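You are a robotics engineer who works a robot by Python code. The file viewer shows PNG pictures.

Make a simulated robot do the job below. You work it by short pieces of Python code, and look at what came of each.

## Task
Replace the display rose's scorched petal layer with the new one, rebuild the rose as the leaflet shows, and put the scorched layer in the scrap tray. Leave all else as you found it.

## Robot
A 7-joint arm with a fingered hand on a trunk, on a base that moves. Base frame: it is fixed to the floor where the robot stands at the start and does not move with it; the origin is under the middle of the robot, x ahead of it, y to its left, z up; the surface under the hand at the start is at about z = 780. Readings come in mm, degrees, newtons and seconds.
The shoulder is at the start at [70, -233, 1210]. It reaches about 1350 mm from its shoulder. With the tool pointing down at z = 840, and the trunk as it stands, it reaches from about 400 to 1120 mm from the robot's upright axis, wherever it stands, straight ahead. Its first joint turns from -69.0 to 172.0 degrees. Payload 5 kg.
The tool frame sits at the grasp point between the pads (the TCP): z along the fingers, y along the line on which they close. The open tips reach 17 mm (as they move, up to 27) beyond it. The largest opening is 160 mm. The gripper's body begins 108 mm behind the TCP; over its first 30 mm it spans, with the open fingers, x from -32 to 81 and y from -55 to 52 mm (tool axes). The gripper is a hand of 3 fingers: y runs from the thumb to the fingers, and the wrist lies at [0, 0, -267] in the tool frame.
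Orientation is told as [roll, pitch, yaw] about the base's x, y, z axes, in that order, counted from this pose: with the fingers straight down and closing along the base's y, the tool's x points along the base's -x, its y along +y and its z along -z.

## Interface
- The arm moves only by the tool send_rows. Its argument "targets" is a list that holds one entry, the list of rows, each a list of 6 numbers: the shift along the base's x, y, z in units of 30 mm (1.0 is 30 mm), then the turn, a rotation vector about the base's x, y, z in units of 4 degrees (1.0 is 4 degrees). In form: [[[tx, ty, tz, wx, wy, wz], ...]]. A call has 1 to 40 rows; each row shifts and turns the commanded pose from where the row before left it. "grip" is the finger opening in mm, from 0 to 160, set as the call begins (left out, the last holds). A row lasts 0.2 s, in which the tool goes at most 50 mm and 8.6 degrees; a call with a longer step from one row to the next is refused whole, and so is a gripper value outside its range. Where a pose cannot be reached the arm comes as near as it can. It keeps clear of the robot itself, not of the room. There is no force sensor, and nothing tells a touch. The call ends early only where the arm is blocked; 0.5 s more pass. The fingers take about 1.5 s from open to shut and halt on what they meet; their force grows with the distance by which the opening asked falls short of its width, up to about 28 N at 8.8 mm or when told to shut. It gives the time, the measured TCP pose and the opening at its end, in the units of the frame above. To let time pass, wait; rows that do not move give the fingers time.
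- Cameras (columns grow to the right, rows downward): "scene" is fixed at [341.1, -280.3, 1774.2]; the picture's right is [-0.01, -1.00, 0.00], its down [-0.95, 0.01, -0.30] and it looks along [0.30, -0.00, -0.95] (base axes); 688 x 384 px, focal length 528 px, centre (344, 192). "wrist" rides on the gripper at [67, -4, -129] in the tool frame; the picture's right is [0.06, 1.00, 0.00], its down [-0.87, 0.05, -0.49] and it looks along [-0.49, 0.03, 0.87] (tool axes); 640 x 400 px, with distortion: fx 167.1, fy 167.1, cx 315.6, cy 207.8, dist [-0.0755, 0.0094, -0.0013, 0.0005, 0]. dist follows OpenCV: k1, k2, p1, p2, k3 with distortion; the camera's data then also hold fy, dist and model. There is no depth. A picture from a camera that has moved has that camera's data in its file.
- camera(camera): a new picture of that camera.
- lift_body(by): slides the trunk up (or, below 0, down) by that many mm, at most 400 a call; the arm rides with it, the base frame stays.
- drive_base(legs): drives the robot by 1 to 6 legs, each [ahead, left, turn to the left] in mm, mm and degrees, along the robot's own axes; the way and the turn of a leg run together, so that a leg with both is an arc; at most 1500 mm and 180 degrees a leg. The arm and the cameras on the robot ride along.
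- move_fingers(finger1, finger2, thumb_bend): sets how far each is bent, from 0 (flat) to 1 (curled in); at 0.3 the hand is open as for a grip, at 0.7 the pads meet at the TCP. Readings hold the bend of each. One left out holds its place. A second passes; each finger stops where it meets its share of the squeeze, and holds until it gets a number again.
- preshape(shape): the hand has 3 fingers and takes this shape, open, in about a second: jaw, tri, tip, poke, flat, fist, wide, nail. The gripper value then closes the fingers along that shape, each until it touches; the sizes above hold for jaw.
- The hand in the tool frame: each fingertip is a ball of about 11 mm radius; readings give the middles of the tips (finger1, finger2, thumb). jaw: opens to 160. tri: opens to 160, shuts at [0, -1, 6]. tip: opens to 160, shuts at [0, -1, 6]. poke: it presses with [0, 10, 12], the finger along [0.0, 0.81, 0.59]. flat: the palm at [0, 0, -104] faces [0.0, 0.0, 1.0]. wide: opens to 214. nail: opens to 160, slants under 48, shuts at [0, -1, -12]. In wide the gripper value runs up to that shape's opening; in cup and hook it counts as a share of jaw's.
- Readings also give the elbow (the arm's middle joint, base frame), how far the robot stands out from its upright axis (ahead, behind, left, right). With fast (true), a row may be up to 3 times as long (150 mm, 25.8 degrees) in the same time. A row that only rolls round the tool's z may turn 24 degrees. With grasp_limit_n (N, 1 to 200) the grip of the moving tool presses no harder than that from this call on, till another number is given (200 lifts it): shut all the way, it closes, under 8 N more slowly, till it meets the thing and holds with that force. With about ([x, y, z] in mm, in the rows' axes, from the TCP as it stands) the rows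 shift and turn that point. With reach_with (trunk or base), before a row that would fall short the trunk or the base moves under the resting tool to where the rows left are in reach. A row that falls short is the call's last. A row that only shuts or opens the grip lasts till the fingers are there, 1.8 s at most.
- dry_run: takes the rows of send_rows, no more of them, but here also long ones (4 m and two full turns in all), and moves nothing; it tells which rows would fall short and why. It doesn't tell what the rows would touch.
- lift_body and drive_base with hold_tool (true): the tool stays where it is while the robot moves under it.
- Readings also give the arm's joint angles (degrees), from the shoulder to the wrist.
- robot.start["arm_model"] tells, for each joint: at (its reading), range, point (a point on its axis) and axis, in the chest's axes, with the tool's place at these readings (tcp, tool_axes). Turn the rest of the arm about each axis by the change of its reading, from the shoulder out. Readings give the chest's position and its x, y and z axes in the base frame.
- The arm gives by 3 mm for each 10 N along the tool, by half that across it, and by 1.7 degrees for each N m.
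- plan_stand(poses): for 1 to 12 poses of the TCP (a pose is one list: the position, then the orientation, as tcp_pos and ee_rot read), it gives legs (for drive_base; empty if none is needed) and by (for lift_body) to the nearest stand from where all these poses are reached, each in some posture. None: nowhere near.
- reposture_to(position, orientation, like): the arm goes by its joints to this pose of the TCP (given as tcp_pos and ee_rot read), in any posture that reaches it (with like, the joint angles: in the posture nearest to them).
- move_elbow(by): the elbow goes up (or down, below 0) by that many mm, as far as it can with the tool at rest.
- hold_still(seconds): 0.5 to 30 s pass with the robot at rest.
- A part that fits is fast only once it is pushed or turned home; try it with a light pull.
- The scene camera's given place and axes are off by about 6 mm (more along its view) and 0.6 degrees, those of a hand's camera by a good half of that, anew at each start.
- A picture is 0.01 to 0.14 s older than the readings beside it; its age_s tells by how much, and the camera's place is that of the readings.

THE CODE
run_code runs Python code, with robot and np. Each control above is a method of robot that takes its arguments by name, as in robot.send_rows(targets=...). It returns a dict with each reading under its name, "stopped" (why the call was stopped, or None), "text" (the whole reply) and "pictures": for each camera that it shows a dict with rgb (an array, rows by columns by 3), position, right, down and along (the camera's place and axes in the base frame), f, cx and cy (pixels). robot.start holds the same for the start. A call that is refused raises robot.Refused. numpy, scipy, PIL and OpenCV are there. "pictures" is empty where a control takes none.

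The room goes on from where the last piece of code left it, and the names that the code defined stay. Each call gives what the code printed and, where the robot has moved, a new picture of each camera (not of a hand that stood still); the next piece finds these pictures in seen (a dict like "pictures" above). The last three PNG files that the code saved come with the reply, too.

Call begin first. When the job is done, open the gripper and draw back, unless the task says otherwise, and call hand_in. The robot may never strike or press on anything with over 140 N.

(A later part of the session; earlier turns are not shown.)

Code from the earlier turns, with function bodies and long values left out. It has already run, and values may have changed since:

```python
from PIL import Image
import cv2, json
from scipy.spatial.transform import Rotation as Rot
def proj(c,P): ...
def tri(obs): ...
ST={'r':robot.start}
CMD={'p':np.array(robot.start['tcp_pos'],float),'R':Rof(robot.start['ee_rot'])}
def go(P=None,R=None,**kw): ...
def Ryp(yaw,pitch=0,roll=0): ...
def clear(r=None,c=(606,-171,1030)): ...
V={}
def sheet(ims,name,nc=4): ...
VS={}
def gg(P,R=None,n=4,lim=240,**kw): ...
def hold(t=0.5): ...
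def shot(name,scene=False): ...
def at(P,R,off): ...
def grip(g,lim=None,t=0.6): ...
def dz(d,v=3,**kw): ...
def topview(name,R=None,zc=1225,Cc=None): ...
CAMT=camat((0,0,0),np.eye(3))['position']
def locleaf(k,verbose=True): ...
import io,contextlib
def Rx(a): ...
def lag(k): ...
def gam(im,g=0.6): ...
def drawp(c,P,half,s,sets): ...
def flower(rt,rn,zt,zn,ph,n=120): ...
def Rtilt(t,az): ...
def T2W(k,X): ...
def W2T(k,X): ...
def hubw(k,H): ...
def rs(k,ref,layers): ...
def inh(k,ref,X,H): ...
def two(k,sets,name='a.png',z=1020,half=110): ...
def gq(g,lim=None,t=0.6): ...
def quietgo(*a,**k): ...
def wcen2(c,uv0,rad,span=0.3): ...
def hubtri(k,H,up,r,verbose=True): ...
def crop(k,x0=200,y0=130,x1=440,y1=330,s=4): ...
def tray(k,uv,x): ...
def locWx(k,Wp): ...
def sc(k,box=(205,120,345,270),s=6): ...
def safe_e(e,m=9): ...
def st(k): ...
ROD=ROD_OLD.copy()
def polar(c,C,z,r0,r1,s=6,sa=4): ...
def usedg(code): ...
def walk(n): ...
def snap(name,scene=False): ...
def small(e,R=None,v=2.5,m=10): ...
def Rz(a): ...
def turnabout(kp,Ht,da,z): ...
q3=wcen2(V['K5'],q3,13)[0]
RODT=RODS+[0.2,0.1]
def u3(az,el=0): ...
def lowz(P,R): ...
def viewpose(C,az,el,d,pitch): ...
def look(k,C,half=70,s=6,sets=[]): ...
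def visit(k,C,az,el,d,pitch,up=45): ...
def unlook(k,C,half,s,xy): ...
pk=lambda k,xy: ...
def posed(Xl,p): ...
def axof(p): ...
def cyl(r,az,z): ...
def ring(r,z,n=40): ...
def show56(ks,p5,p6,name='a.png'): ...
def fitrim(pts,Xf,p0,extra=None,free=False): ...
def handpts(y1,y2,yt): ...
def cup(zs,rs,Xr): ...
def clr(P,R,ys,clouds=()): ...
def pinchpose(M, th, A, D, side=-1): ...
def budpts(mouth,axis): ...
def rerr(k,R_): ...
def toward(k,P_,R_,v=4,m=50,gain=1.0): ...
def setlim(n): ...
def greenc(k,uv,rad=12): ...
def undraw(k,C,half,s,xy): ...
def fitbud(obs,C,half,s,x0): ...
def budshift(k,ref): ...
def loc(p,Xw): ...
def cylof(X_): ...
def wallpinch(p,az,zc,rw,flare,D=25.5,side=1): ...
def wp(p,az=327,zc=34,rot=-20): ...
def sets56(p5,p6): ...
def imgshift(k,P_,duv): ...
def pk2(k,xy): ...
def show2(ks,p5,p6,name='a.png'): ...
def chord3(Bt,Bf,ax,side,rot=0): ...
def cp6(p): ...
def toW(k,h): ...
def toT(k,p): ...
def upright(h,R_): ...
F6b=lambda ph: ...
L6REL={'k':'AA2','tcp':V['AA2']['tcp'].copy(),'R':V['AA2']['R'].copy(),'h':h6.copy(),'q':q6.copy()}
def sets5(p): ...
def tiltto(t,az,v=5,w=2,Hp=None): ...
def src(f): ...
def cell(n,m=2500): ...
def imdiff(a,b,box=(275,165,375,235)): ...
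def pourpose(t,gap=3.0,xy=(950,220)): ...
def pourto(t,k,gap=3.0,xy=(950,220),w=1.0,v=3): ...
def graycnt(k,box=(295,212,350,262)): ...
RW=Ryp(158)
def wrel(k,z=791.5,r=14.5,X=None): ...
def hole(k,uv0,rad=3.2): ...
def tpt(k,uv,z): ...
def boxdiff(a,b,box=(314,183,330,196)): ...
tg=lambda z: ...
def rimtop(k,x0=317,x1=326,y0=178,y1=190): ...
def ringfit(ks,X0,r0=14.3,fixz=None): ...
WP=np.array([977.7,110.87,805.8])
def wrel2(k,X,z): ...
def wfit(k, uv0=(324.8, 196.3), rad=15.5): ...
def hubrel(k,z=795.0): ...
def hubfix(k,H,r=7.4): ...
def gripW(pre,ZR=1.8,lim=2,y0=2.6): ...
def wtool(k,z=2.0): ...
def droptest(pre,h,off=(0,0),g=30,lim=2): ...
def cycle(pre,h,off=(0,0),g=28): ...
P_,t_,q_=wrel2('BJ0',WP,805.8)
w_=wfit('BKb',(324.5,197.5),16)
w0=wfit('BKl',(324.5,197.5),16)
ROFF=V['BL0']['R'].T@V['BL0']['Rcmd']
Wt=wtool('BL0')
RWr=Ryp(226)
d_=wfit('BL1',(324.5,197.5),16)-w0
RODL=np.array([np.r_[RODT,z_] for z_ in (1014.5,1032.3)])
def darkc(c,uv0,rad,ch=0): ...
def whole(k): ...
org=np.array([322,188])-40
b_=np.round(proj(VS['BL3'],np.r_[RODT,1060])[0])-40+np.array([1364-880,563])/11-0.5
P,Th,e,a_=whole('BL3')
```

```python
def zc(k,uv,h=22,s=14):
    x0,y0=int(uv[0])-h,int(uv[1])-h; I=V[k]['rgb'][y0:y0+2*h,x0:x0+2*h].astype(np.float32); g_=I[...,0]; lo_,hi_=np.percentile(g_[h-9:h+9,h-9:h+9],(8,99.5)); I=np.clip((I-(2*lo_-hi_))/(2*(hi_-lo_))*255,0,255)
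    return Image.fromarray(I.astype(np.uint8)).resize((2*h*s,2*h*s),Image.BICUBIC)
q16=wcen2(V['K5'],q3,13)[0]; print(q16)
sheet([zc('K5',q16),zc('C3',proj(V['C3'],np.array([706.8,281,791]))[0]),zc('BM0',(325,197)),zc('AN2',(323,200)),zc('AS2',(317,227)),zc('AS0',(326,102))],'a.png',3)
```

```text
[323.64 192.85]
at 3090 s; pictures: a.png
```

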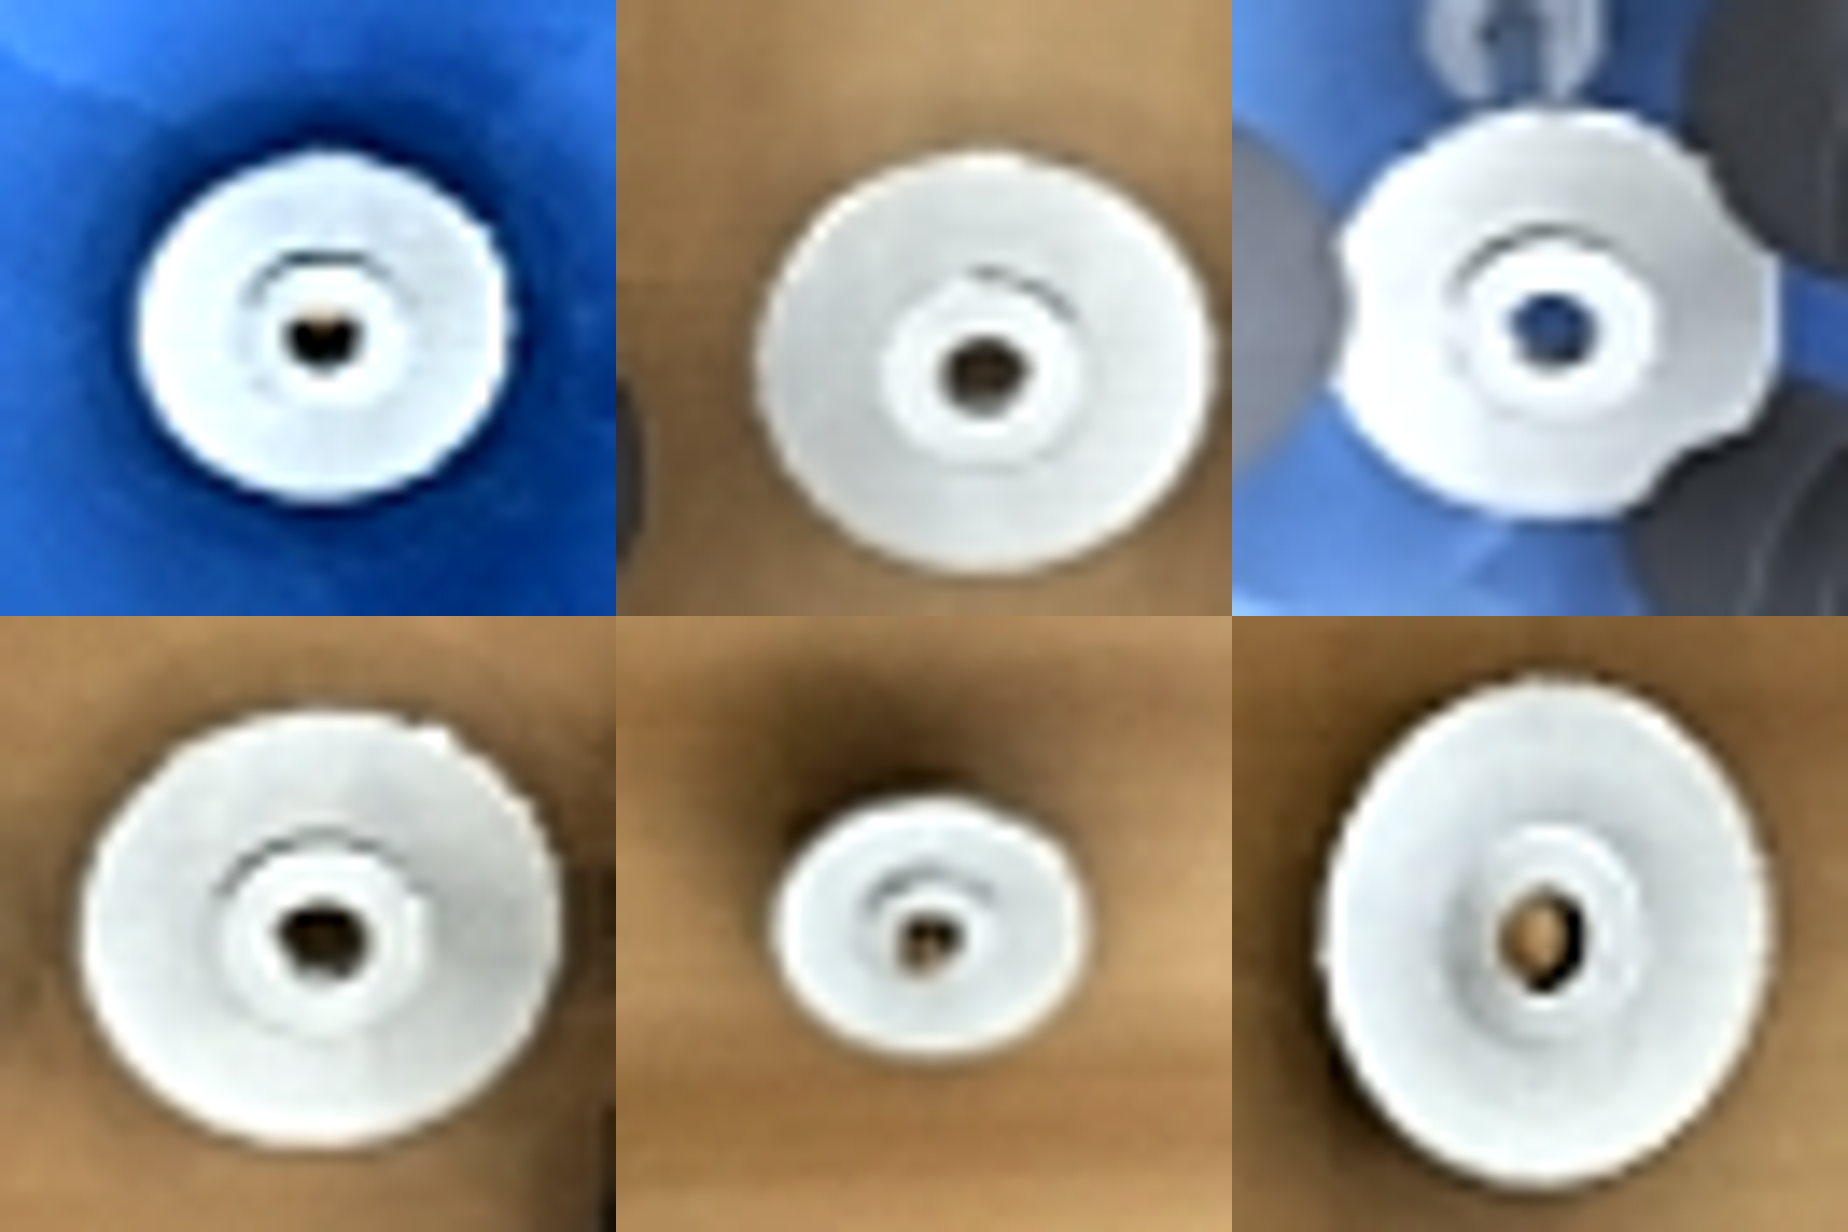

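```python
RODW=np.array([614.6,-175.85]); kp='BM0'; X5s=flower(38,34.5,48,38,43)+np.r_[RODT,1007.3]
for i in range(12):
    P,Th,e,a_=whole(kp); e_=np.r_[RODW,1064.6]-P; print(i,e_,Th)
    if np.abs(e_[:2]).max()<0.3 and abs(e_[2])<0.9: break
    if i==11: break
    small(e_*[0.7,0.7,0.85],v=1.5,m=7); kp='BM1'; shot(kp,True); lag(kp)
print(V[kp]['tcp'],rs(kp,'BM0',[(X5s,np.r_[RODT,1007.3])]),wfit(kp,(324.5,197.5),16)-w0)
sheet([drawp(V[kp],np.array([322,188]),55,8,[(RODL,(255,0,0))]),drawp(VS[kp],np.r_[RODT,1060],40,11,[(RODL,(255,0,0))])],'a.png',2)
```

```text
0 [ 0.32  1.12 -6.1 ] [ 0.65  2.93 -1.28]
1 [ 0.7  -0.24 -0.28] [ 0.47  3.06 -0.93]
2 [-0.39 -0.03 -0.05] [ 0.61  2.95 -1.17]
3 [ 0.18  0.36 -0.1 ] [ 0.63  2.99 -1.19]
4 [ 0.27  0.27 -0.02] [ 0.62  2.91 -1.14]
[ 611.81 -174.54 1063.49] [tilt 0.1 az 105 rot 0.2 n 90] [ 0.4   0.23 -0.19]
at 3095 s; pictures: scene, wrist, a.png
```

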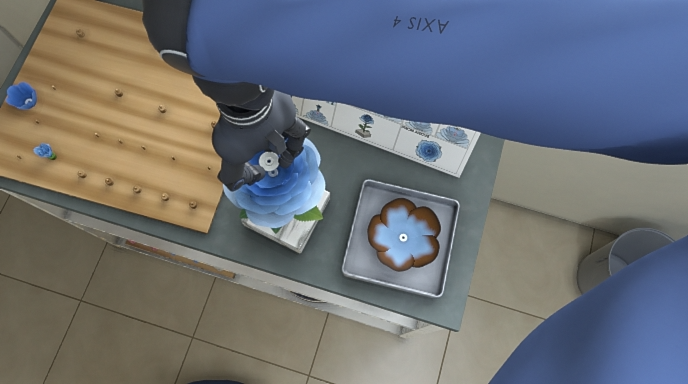

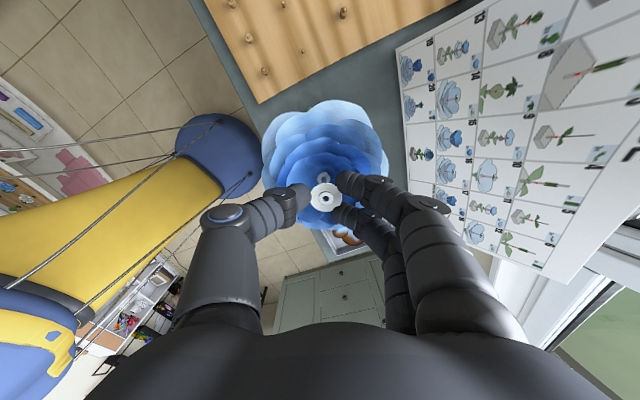

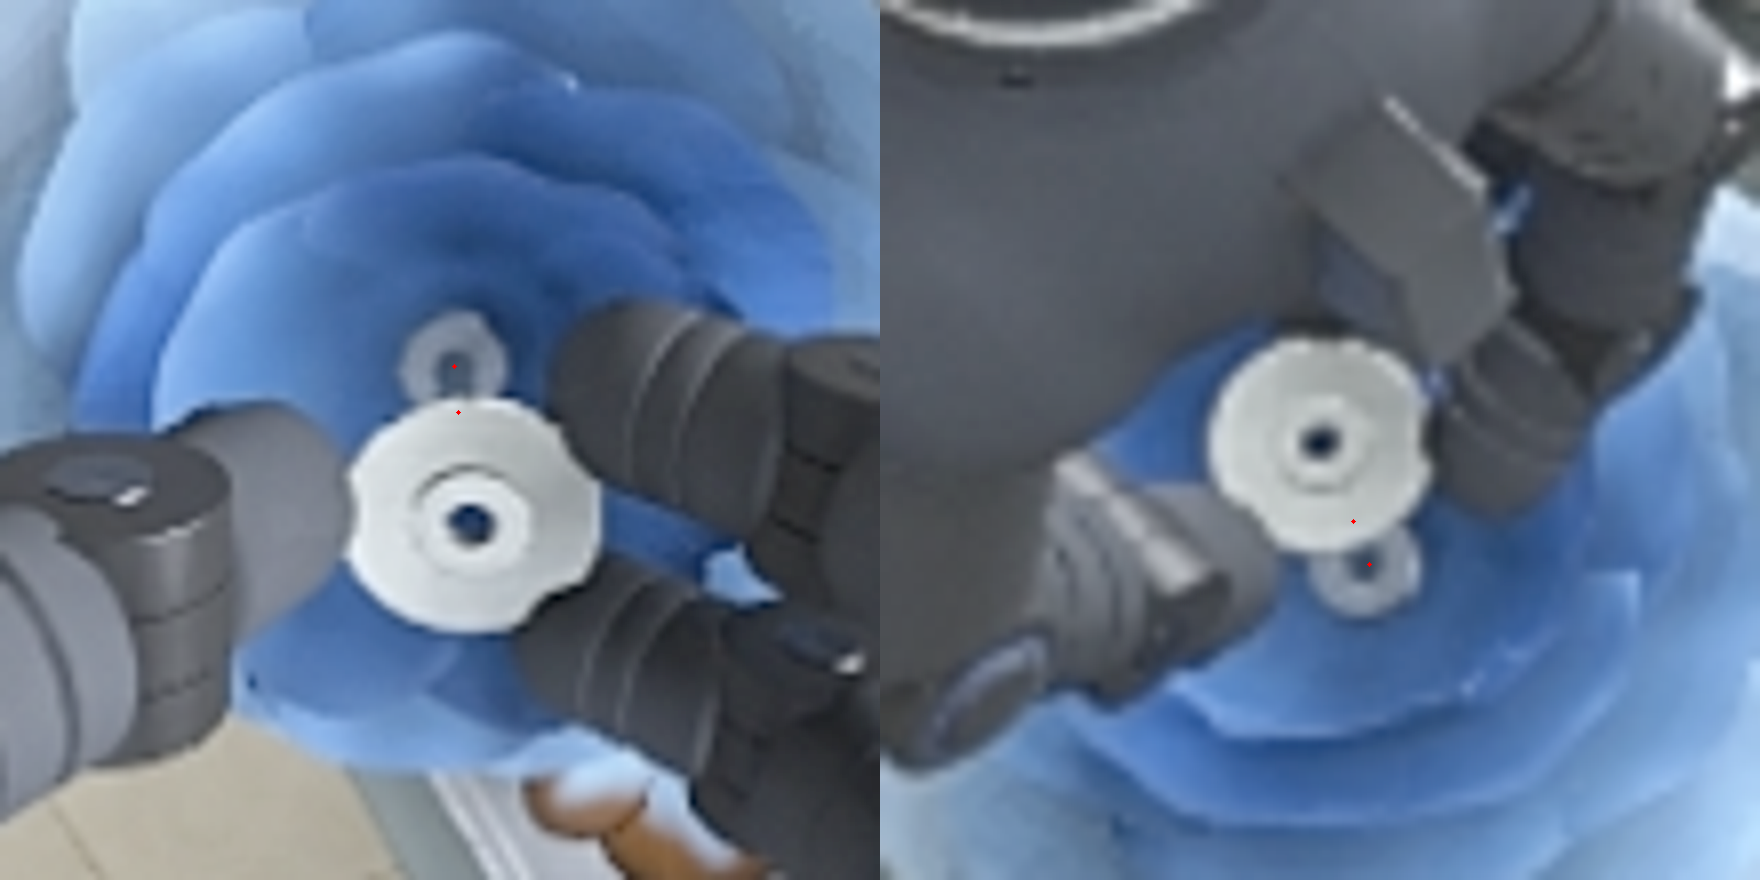

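```python
hb=tpt(kp,np.array([454,367])/8+np.array([322,188])-55-0.5,49.5); wt_=wtool(kp); hv=W2T(kp,T2W(kp,hb)[0]+[0,0,47.5])[0]; print(hb,hv,wt_,(hv-wt_)[:2])
assert np.abs((hv-wt_)[:2]).max()<0.9
gq(28,2,1.0); shot('BN0',True); lag('BN0'); print(ST['r']['opening'],rs('BN0',kp,[(X5s,np.r_[RODT,1007.3])]))
hubtri('BN0',W2T('BN0',np.r_[RODT,1007.3])[0],11.3,14.5)
sheet([drawp(V['BN0'],np.array([322,188]),55,8,[(RODL,(255,0,0))]),drawp(VS['BN0'],np.r_[RODT,1040],40,11,[(RODL,(255,0,0))])],'a.png',2)
```

```text
[ 0.34  3.23 49.5 ] [0.55 3.12 2.  ] [-0.21  3.79  2.  ] [ 0.75 -0.68]
27.2 [tilt 2.1 az 169 rot -2.6 n 75]
BN0 tri [ 614.18 -175.77 1019.  ] [0.3, 0.3] tool [ 0.44  2.61 56.18] px [323.08 179.69] [25.26 48.  ] [18.8 48. ]
at 3097 s; pictures: scene, wrist, a.png
```

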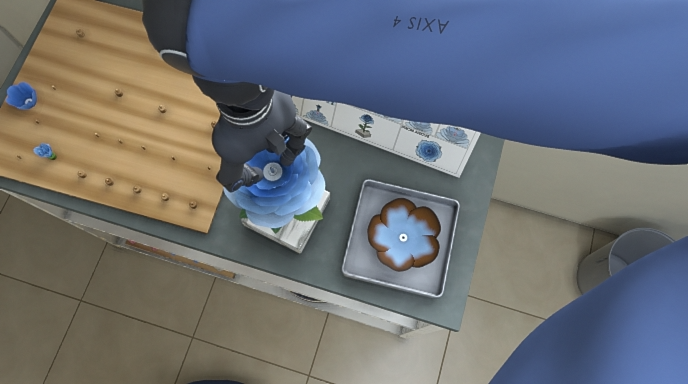

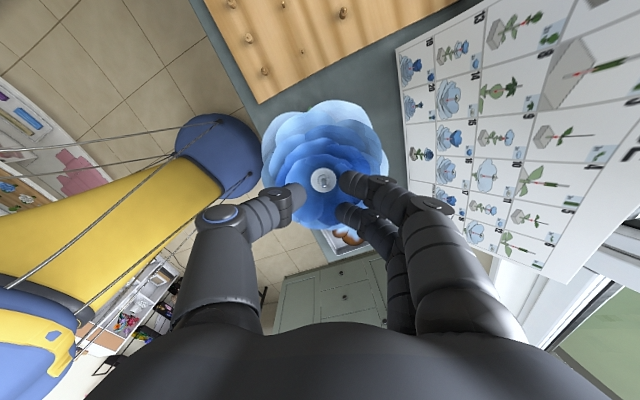

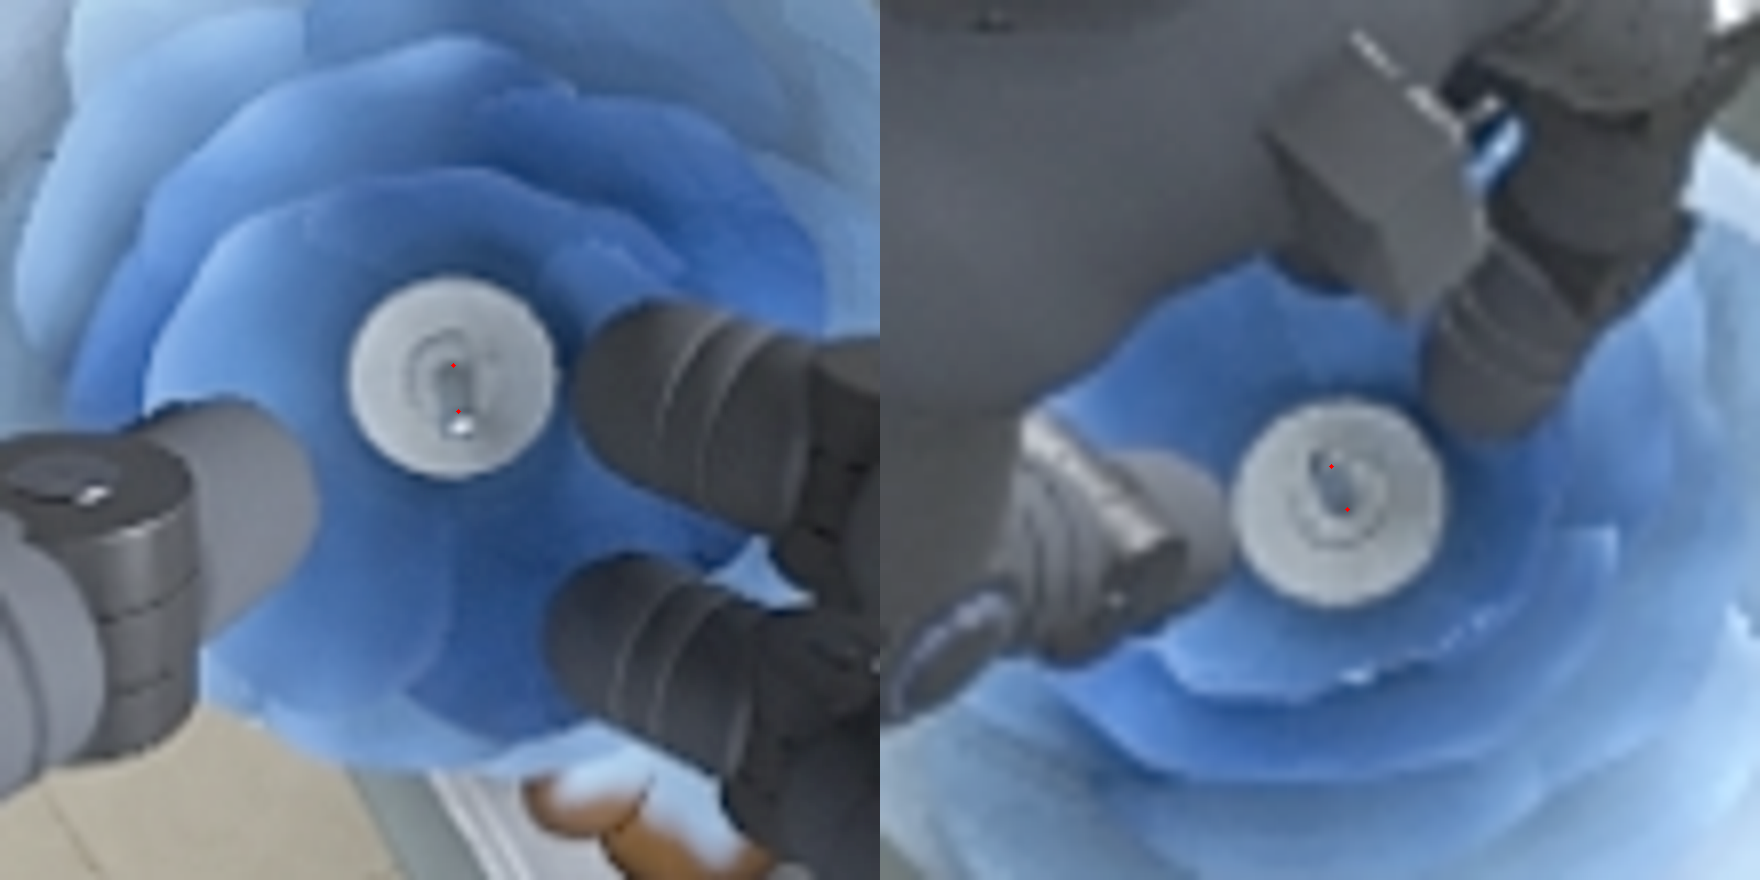

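```python
small([0,0,9],v=2); dz(25,v=8,quiet=True); gq(130,200)
with contextlib.redirect_stdout(io.StringIO()): topview('BN1',Ryp(200)@ROFF,1225)
lag('BN1'); print(V['BN1']['position']); print(rs('BN1','BI0',[(X5s,np.r_[RODT,1007.3]),(flower(48,44,49,38,73)+np.r_[RODT,997.3],np.r_[RODT,997.3])]))
hubtri('BN1',W2T('BN1',np.r_[RODT,1007.3])[0],11.3,14.5) if False else None
sheet([polar(V['BN1'],RODT,1047,20,60),polar(V['BI0'],RODT,1047,20,60)],'a.png',1)
drawp(V['BN1'],np.r_[ROD[:2],1020],75,6,[]).save('b.png')
print(L6REL); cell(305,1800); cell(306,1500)
```

```text
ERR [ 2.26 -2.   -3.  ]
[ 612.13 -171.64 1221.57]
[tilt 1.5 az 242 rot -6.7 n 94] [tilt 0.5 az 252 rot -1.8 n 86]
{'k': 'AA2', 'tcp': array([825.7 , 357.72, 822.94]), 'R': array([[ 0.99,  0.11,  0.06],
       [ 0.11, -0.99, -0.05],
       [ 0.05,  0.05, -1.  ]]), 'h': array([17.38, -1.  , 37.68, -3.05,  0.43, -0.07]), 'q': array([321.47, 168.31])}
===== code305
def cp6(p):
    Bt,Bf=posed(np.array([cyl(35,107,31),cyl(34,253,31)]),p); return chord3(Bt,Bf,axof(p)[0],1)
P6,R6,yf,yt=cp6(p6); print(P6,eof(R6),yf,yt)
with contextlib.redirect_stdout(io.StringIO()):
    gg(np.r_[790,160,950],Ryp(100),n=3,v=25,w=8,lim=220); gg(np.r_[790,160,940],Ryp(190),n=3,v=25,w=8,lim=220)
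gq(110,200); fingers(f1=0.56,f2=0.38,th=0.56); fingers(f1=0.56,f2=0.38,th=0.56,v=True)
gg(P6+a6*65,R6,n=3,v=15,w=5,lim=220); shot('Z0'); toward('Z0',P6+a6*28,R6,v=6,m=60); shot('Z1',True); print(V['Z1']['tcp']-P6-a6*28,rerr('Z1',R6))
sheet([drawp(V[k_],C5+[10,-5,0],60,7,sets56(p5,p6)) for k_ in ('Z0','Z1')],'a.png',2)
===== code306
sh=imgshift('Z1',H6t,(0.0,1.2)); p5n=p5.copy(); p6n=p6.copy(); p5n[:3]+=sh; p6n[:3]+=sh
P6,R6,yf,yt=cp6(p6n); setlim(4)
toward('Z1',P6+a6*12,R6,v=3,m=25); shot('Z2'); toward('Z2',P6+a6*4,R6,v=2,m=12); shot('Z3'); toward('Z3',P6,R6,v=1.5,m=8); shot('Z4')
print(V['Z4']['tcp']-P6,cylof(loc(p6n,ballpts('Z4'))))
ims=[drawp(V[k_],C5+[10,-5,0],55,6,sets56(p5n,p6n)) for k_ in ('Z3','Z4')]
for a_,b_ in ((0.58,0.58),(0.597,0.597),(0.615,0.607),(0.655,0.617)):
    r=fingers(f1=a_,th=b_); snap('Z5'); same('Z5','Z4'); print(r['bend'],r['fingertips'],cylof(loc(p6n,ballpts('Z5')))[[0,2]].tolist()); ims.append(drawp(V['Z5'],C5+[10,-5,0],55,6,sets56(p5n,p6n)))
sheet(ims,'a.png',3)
at 3105 s; pictures: scene, wrist, a.png, b.png
```

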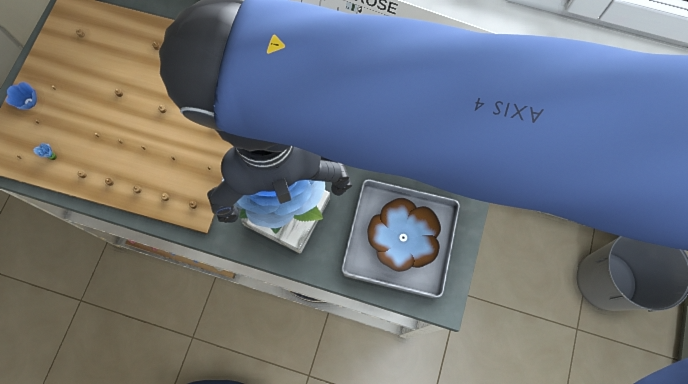

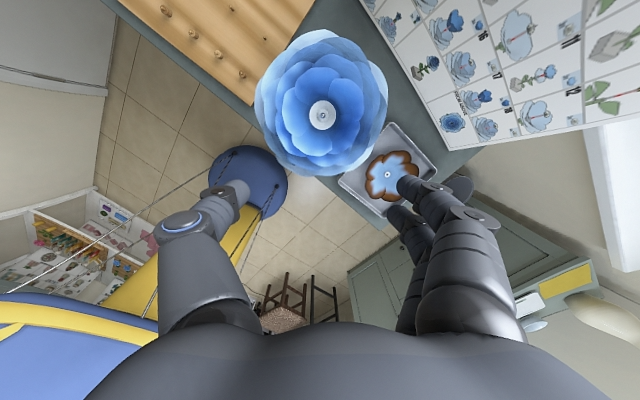

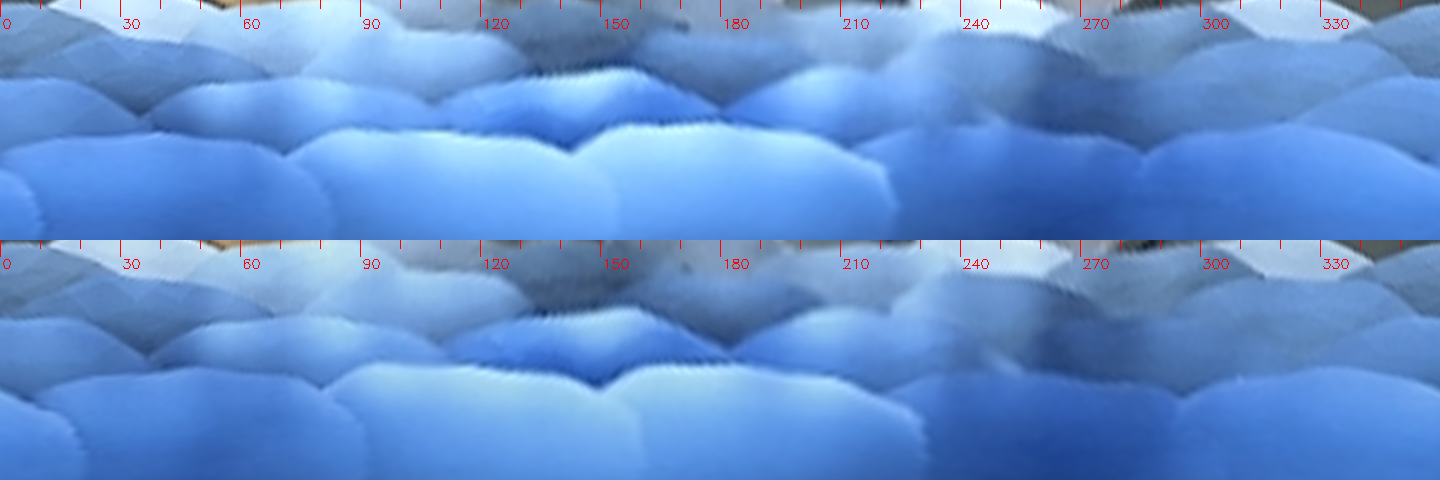

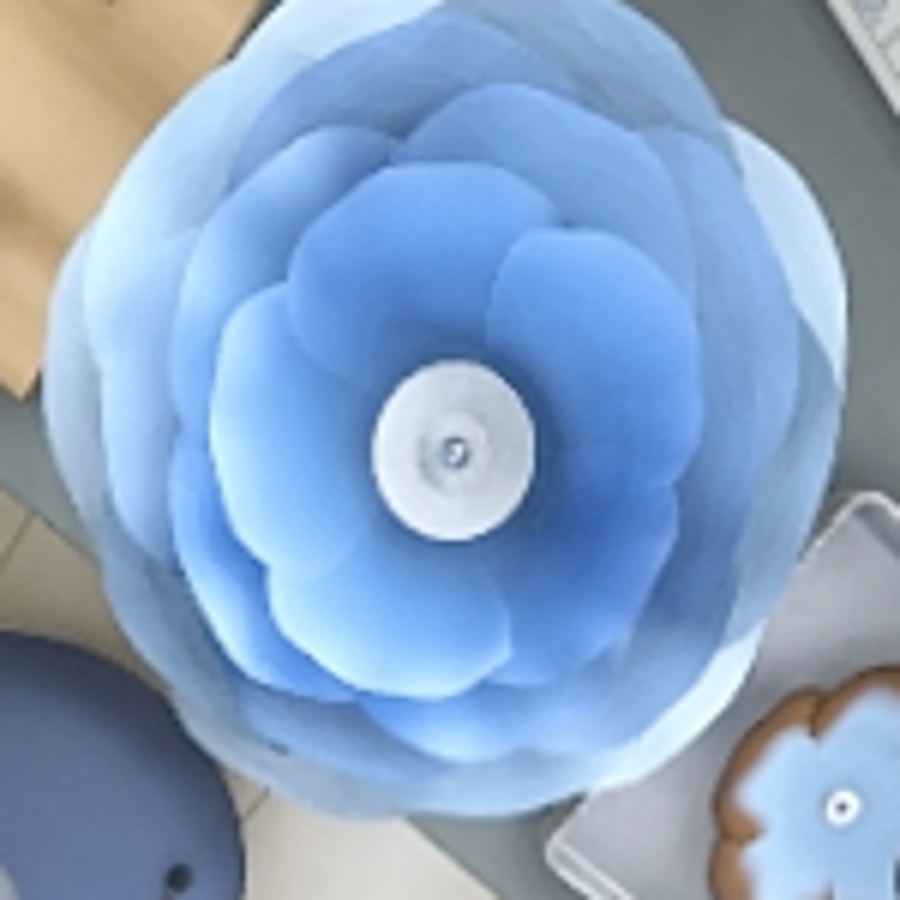

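```python
X5s=flower(38,34.5,48,38,34.4)+np.r_[RODT,1007.3]; X4s=flower(48,44,49,38,71)+np.r_[RODT,997.3]; LAY54=[(X5s,np.r_[RODT,1007.3]),(X4s,np.r_[RODT,997.3])]
hold(10); shot('BN2',True); lag('BN2'); print(rs('BN2','BN1',LAY54))
p6b=toW('AA2',L6REL['h']); print(p6b,axof(p6b)); print(np.degrees(np.arctan2(*Rot.from_rotvec(p6b[3:6]).as_matrix()[[1,0],0]))%72)
C6=p6b[:3]+[0,0,22]
sheet([drawp(V[k_],C6,45,7,[(posed(F6b(36),p6b),(255,255,0)),(posed(ring(7.5,7.4,20),p6b),(0,255,0))]) for k_ in ('AL5','BF0','BF2')],'a.png',3)
```

```text
[tilt 0.0 az 288 rot 0.0 n 110] [tilt 0.0 az 172 rot 0.1 n 99]
[844.98 359.   786.21   0.     0.     0.39] (array([ 0., -0.,  1.]), np.float64(0.11431353602211687), np.float64(347.87174233582994))
22.515097819766826
at 3115 s; pictures: scene, wrist, a.png
```

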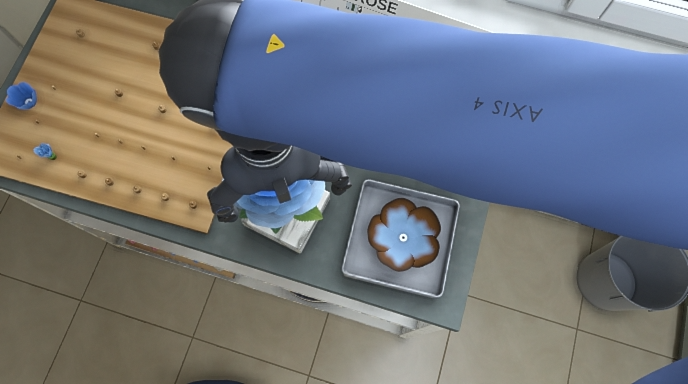

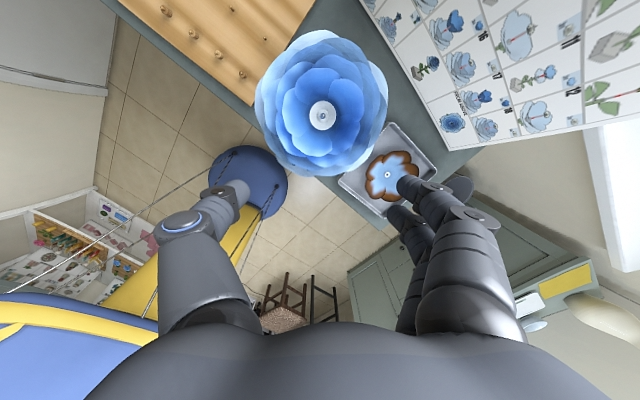

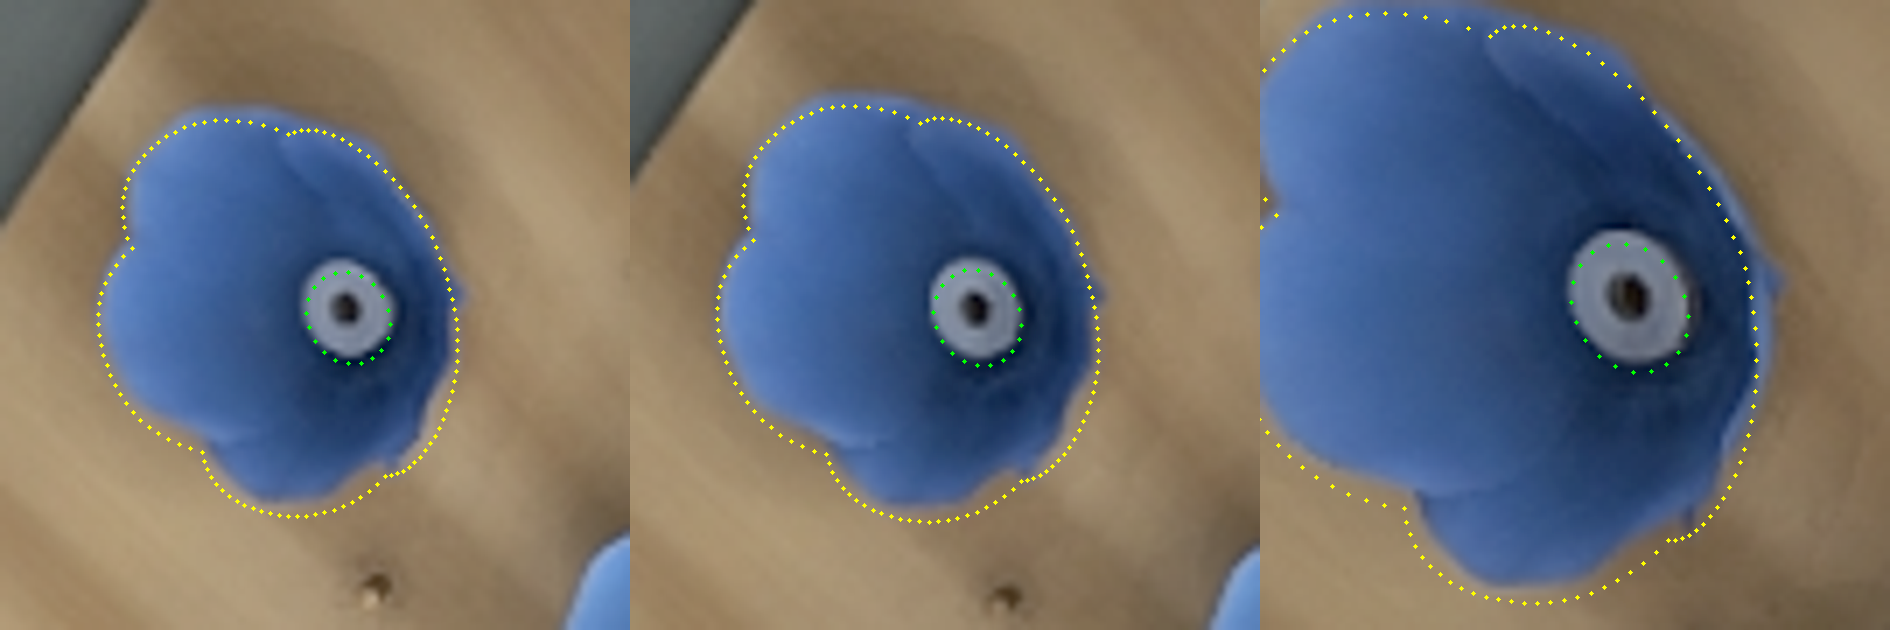

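```python
R6=Ryp(203)
with contextlib.redirect_stdout(io.StringIO()):
    go(np.r_[600,-170,1135],None,v=15); gg(np.r_[740,80,1125],R6@ROFF,n=4,v=25,w=6); gg(np.r_[830,330,950],None,n=4,v=25,w=6,lim=220)
    gq(100,200); go(np.r_[p6b[:2],1010]-R6@CAMT,None,v=15)
shot('BO0'); print(V['BO0']['tcp'],V['BO0']['position'],rerr('BO0',R6),clear(),ST['r']['joint angles'])
ROFF=V['BO0']['R'].T@V['BO0']['Rcmd']
toward('BO0',np.r_[p6b[:2],985]-R6@CAMT,R6,v=6,m=40); shot('BO1'); print(V['BO1']['tcp'],V['BO1']['position'])
H5U=np.r_[p6b[:2],787.6]; P_,t_,q_=hubrel('BO1'); print(P_,t_,q_); p6b[:3]=np.r_[P_[:2],787.6]
polar(V['BO1'],P_,826,12,40,s=8).save('a.png'); drawp(V['BO1'],p6b[:3]+[0,0,25],50,9,[(posed(F6b(36),p6b),(255,255,0))]).save('b.png')
```

```text
[790.   323.93 877.73] [ 845.54  356.8  1009.31] [-0.02  0.24  0.04] [429, 430, 543, 533, 530] [95.7, -8.1, -122.4, 72.3, -59.5, 14.6, -120.4]
[788.89 325.81 853.62] [844.76 358.81 985.03]
[846.27 359.05 795.  ] [65.74 -8.17 58.7 ] (array([316.8 , 113.18]), array([15.58, 48.  ]))
at 3132 s; pictures: scene, wrist, a.png, b.png
```

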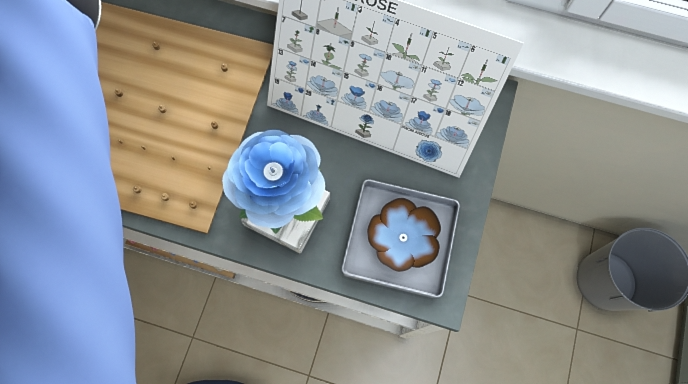

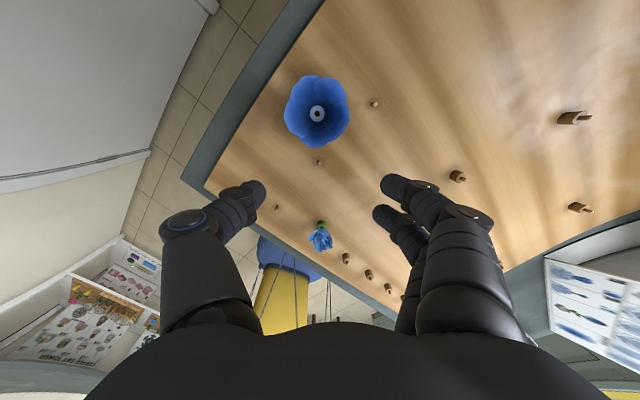

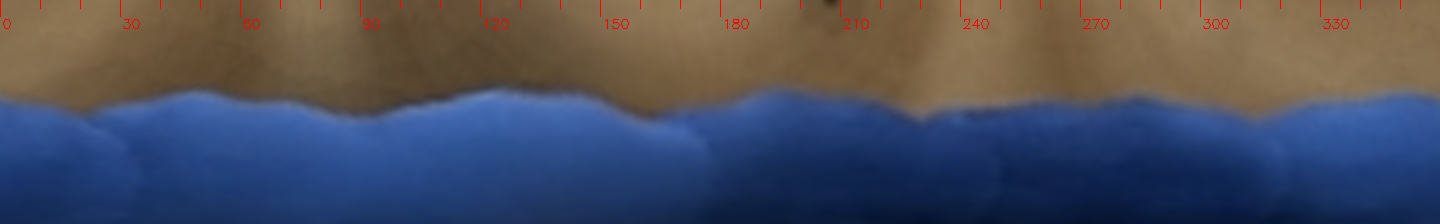

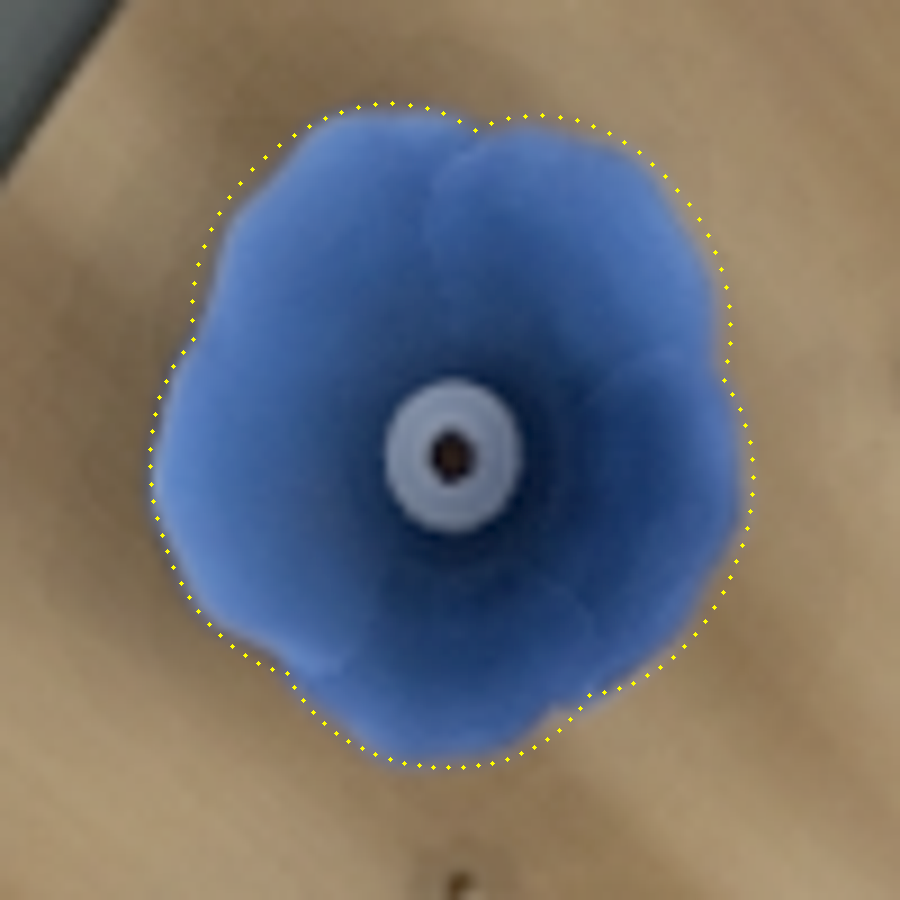

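```python
p6b[3:6]=[0,0,np.radians(20)]; HT6=np.array([0,1.3,31.5]); gq(72,200)
quietgo(CMD['p']+(at(P_,R6,HT6)+[0,0,32]-V['BO1']['tcp']),None,v=8); shot('BP0'); P_,t_,q_=hubrel('BP0'); print(P_,t_)
toward('BP0',at(P_,R6,HT6)+[0,0,4],R6,v=4,m=35); shot('BP1'); gq(56,200)
for i in range(5):
    P_,t_,q_=hubrel('BP1'); e_=at(P_,R6,HT6)-V['BP1']['tcp']; print(t_,e_,q_)
    if np.abs(e_).max()<0.6 or i==4: break
    small(e_*0.8,v=1.5,m=7); shot('BP1')
p6b[:2]=P_[:2]; Xr=posed(F6b(36),p6b); Hr=p6b[:3].copy(); qq=q_[0]; ims=[crop('BP1',280,145,365,230,7)]
for g_ in (48,44,30):
    grip(g_,3,0.8); shot('BP2'); print(inh('BP2','BP1',Xr,Hr),wcen2(V['BP2'],qq,7.1)[0]-qq)
ims.append(crop('BP2',280,145,365,230,7))
small([0,0,4],v=1.5); shot('BP3'); o_=inh('BP3','BP1',Xr,Hr); q6=wcen2(V['BP3'],qq,7.1)[0]; print(o_,q6-qq,ST['r']['opening']); ims.append(crop('BP3',280,145,365,230,7))
sheet(ims,'a.png',3)
```

```text
[847.21 359.01 795.  ] [ 0.94  1.26 62.45]
[-0.64  1.15 33.95] [-0.66 -0.06 -2.45] (array([321.74, 184.18]), array([13.73, 48.  ]))
[-1.31  1.09 32.84] [-1.31 -0.23 -1.34] (array([321.66, 185.16]), array([13.86, 48.  ]))
[-0.45  1.86 31.81] [-0.22 -0.64 -0.31] (array([322.48, 184.81]), array([13.96, 48.  ]))
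[-0.47  0.99 32.1 ] [-0.59  0.19 -0.61] (array([321.65, 184.67]), array([14.01, 48.  ]))
[ 0.79  1.8  31.14] [ 0.89 -0.05  0.35] (array([322.54, 183.92]), array([14.09, 48.  ]))
grip 48 -> 48.5 [0.58, 0.58, 0.58] [[14.6, 35.1, 5.9], [-15.0, 35.2, 5.4], [0.1, -36.4, 4.8]] [844.3, 359.4, 825.8] [-0.2, 0.0, -156.9]
[  0.02 355.93  -0.04 100.  ] [ 0.01 -0.02]
grip 44 -> 42.8 [0.59, 0.59, 0.59] [[15.6, 32.7, 7.2], [-14.8, 31.9, 6.2], [0.4, -33.4, 4.8]] [844.3, 359.4, 825.9] [-0.2, 0.0, -156.9]
[  0.24 255.04   0.25  94.  ] [ 0.05 -0.13]
grip 30 -> 42.9 [0.59, 0.6, 0.59] [[15.4, 32.5, 5.7], [-15.3, 31.8, 5.7], [0.1, -32.7, 4.8]] [844.2, 359.4, 825.8] [-0.2, 0.0, -156.9]
[  0.54 284.07   0.36  97.  ] [0.15 0.23]
[  0.57 296.09   0.28  96.  ] [0.15 0.24] 42.9
at 3154 s; pictures: scene, wrist, a.png
```

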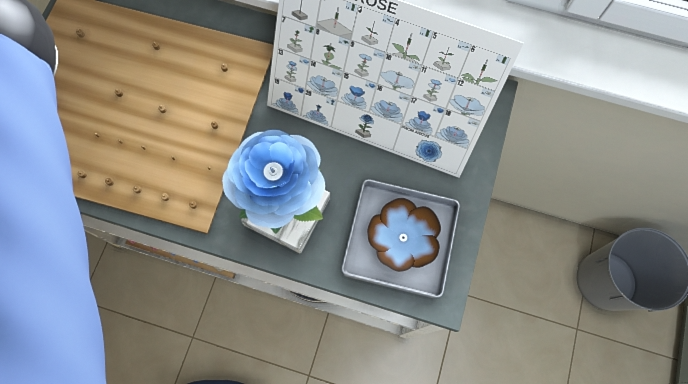

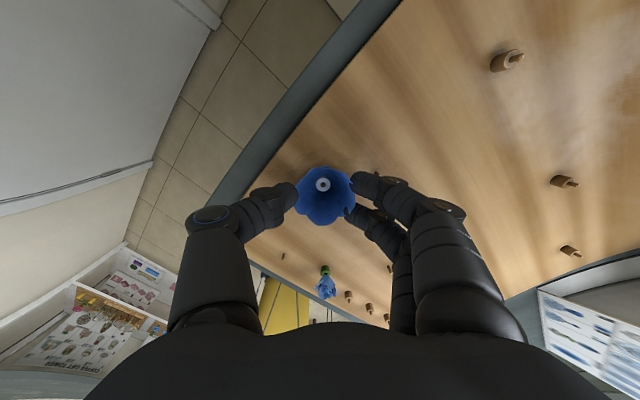

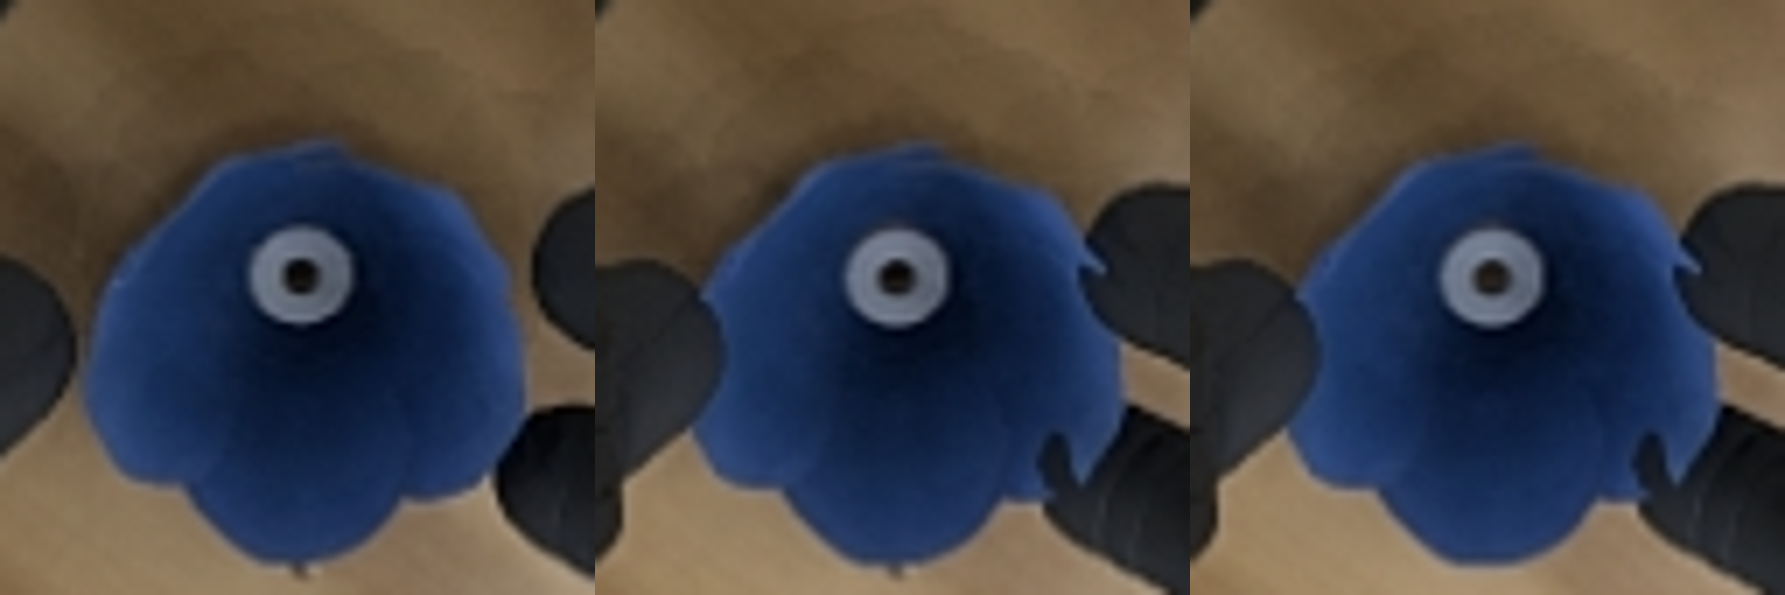

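```python
pp=p6b.copy(); pp[3:6]=Rot.from_matrix(Rtilt(o_[0],o_[1])@Rot.from_rotvec(p6b[3:6]+[0,0,np.radians(o_[2])]).as_matrix()).as_rotvec(); pp[:3]+=imgshift('BP1',pp[:3],q6-qq); h6=toT('BP1',pp); X6n=posed(F6b(36),h6); print(h6,axof(h6))
dz(45,v=8,quiet=True); hold(1); shot('BQ0'); print(wcen2(V['BQ0'],q6,7.1)[0]-q6,ST['r']['opening']); ROFF=V['BQ0']['R'].T@V['BQ0']['Rcmd']
X6k=T2W('BQ0',X6n); H6k=hubw('BQ0',h6[:3])
R6r=upright(h6,Ryp(217)); nt=R6r@Rot.from_rotvec(h6[3:6]).as_matrix()[:,0]; print('notch az',np.degrees(np.arctan2(nt[1],nt[0]))%72)
with contextlib.redirect_stdout(io.StringIO()):
    gg(np.r_[820,290,1000],None,n=2,v=18); gg(np.r_[740,80,1150],None,n=3,v=20)
shot('BQ1'); d_=wcen2(V['BQ1'],q6,7.1)[0]-q6; print(d_,clear()); assert np.abs(d_).max()<0.8
with contextlib.redirect_stdout(io.StringIO()):
    gg(at(np.r_[RODT,1100],R6r,h6[:3]),R6r@ROFF,n=4,v=18,w=4)
shot('BQ2',True); locleaf('BQ2'); print(hubw('BQ2',h6[:3])-np.r_[RODT,0],rerr('BQ2',R6r))
toward('BQ2',at(np.r_[RODT,1060],R6r,h6[:3]),R6r,v=5,m=45); shot('BQ3',True); locleaf('BQ3'); print(hubw('BQ3',h6[:3])-np.r_[RODT,0],rerr('BQ3',R6r),inh('BQ3','BQ0',X6k,H6k))
c4=proj(V['BQ3'],hubw('BQ3',h6[:3])+[0,0,20])[0]; two('BQ3',[(T2W('BQ3',X6n),(255,0,0))],z=1070); TH6m=hubtri('BQ3',h6[:3],7.4,7.5)
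```

```text
[ 0.58  2.   38.41 -3.13 -0.08 -0.  ] (array([ 0.  ,  0.01, -1.  ]), np.float64(179.61564650086783), np.float64(84.60626246208008))
  ERR [ 1.33 -2.03 -3.36]
[0.01 0.01] 42.9
notch az 34.16221675937092
[ 0.15 -0.07] [571, 534, 478, 435, 308]
BQ2 n 59 tcp [ 615.93 -178.26 1135.42] rot [   0.71   -0.2  -143.22] sd [0.29 0.3  0.26] rms 0.07
[   3.11   -3.9  1097.04] [0.4  0.   0.22]
BQ3 n 58 tcp [ 612.48 -174.34 1098.06] rot [   0.11    0.06 -142.7 ] sd [0.26 0.28 0.26] rms 0.08
[  -0.42    0.47 1059.65] [-0.23 -0.14 -0.3 ] [  0.2  341.51   0.14  58.  ]
BQ3 tri [ 614.87 -174.86 1069.28] [0.2, 0.2] tool [ 1.55  1.79 36.18] px [322.85 184.11] [13.92 48.  ] [10.25 48.  ]
at 3174 s; pictures: scene, wrist, a.png
```

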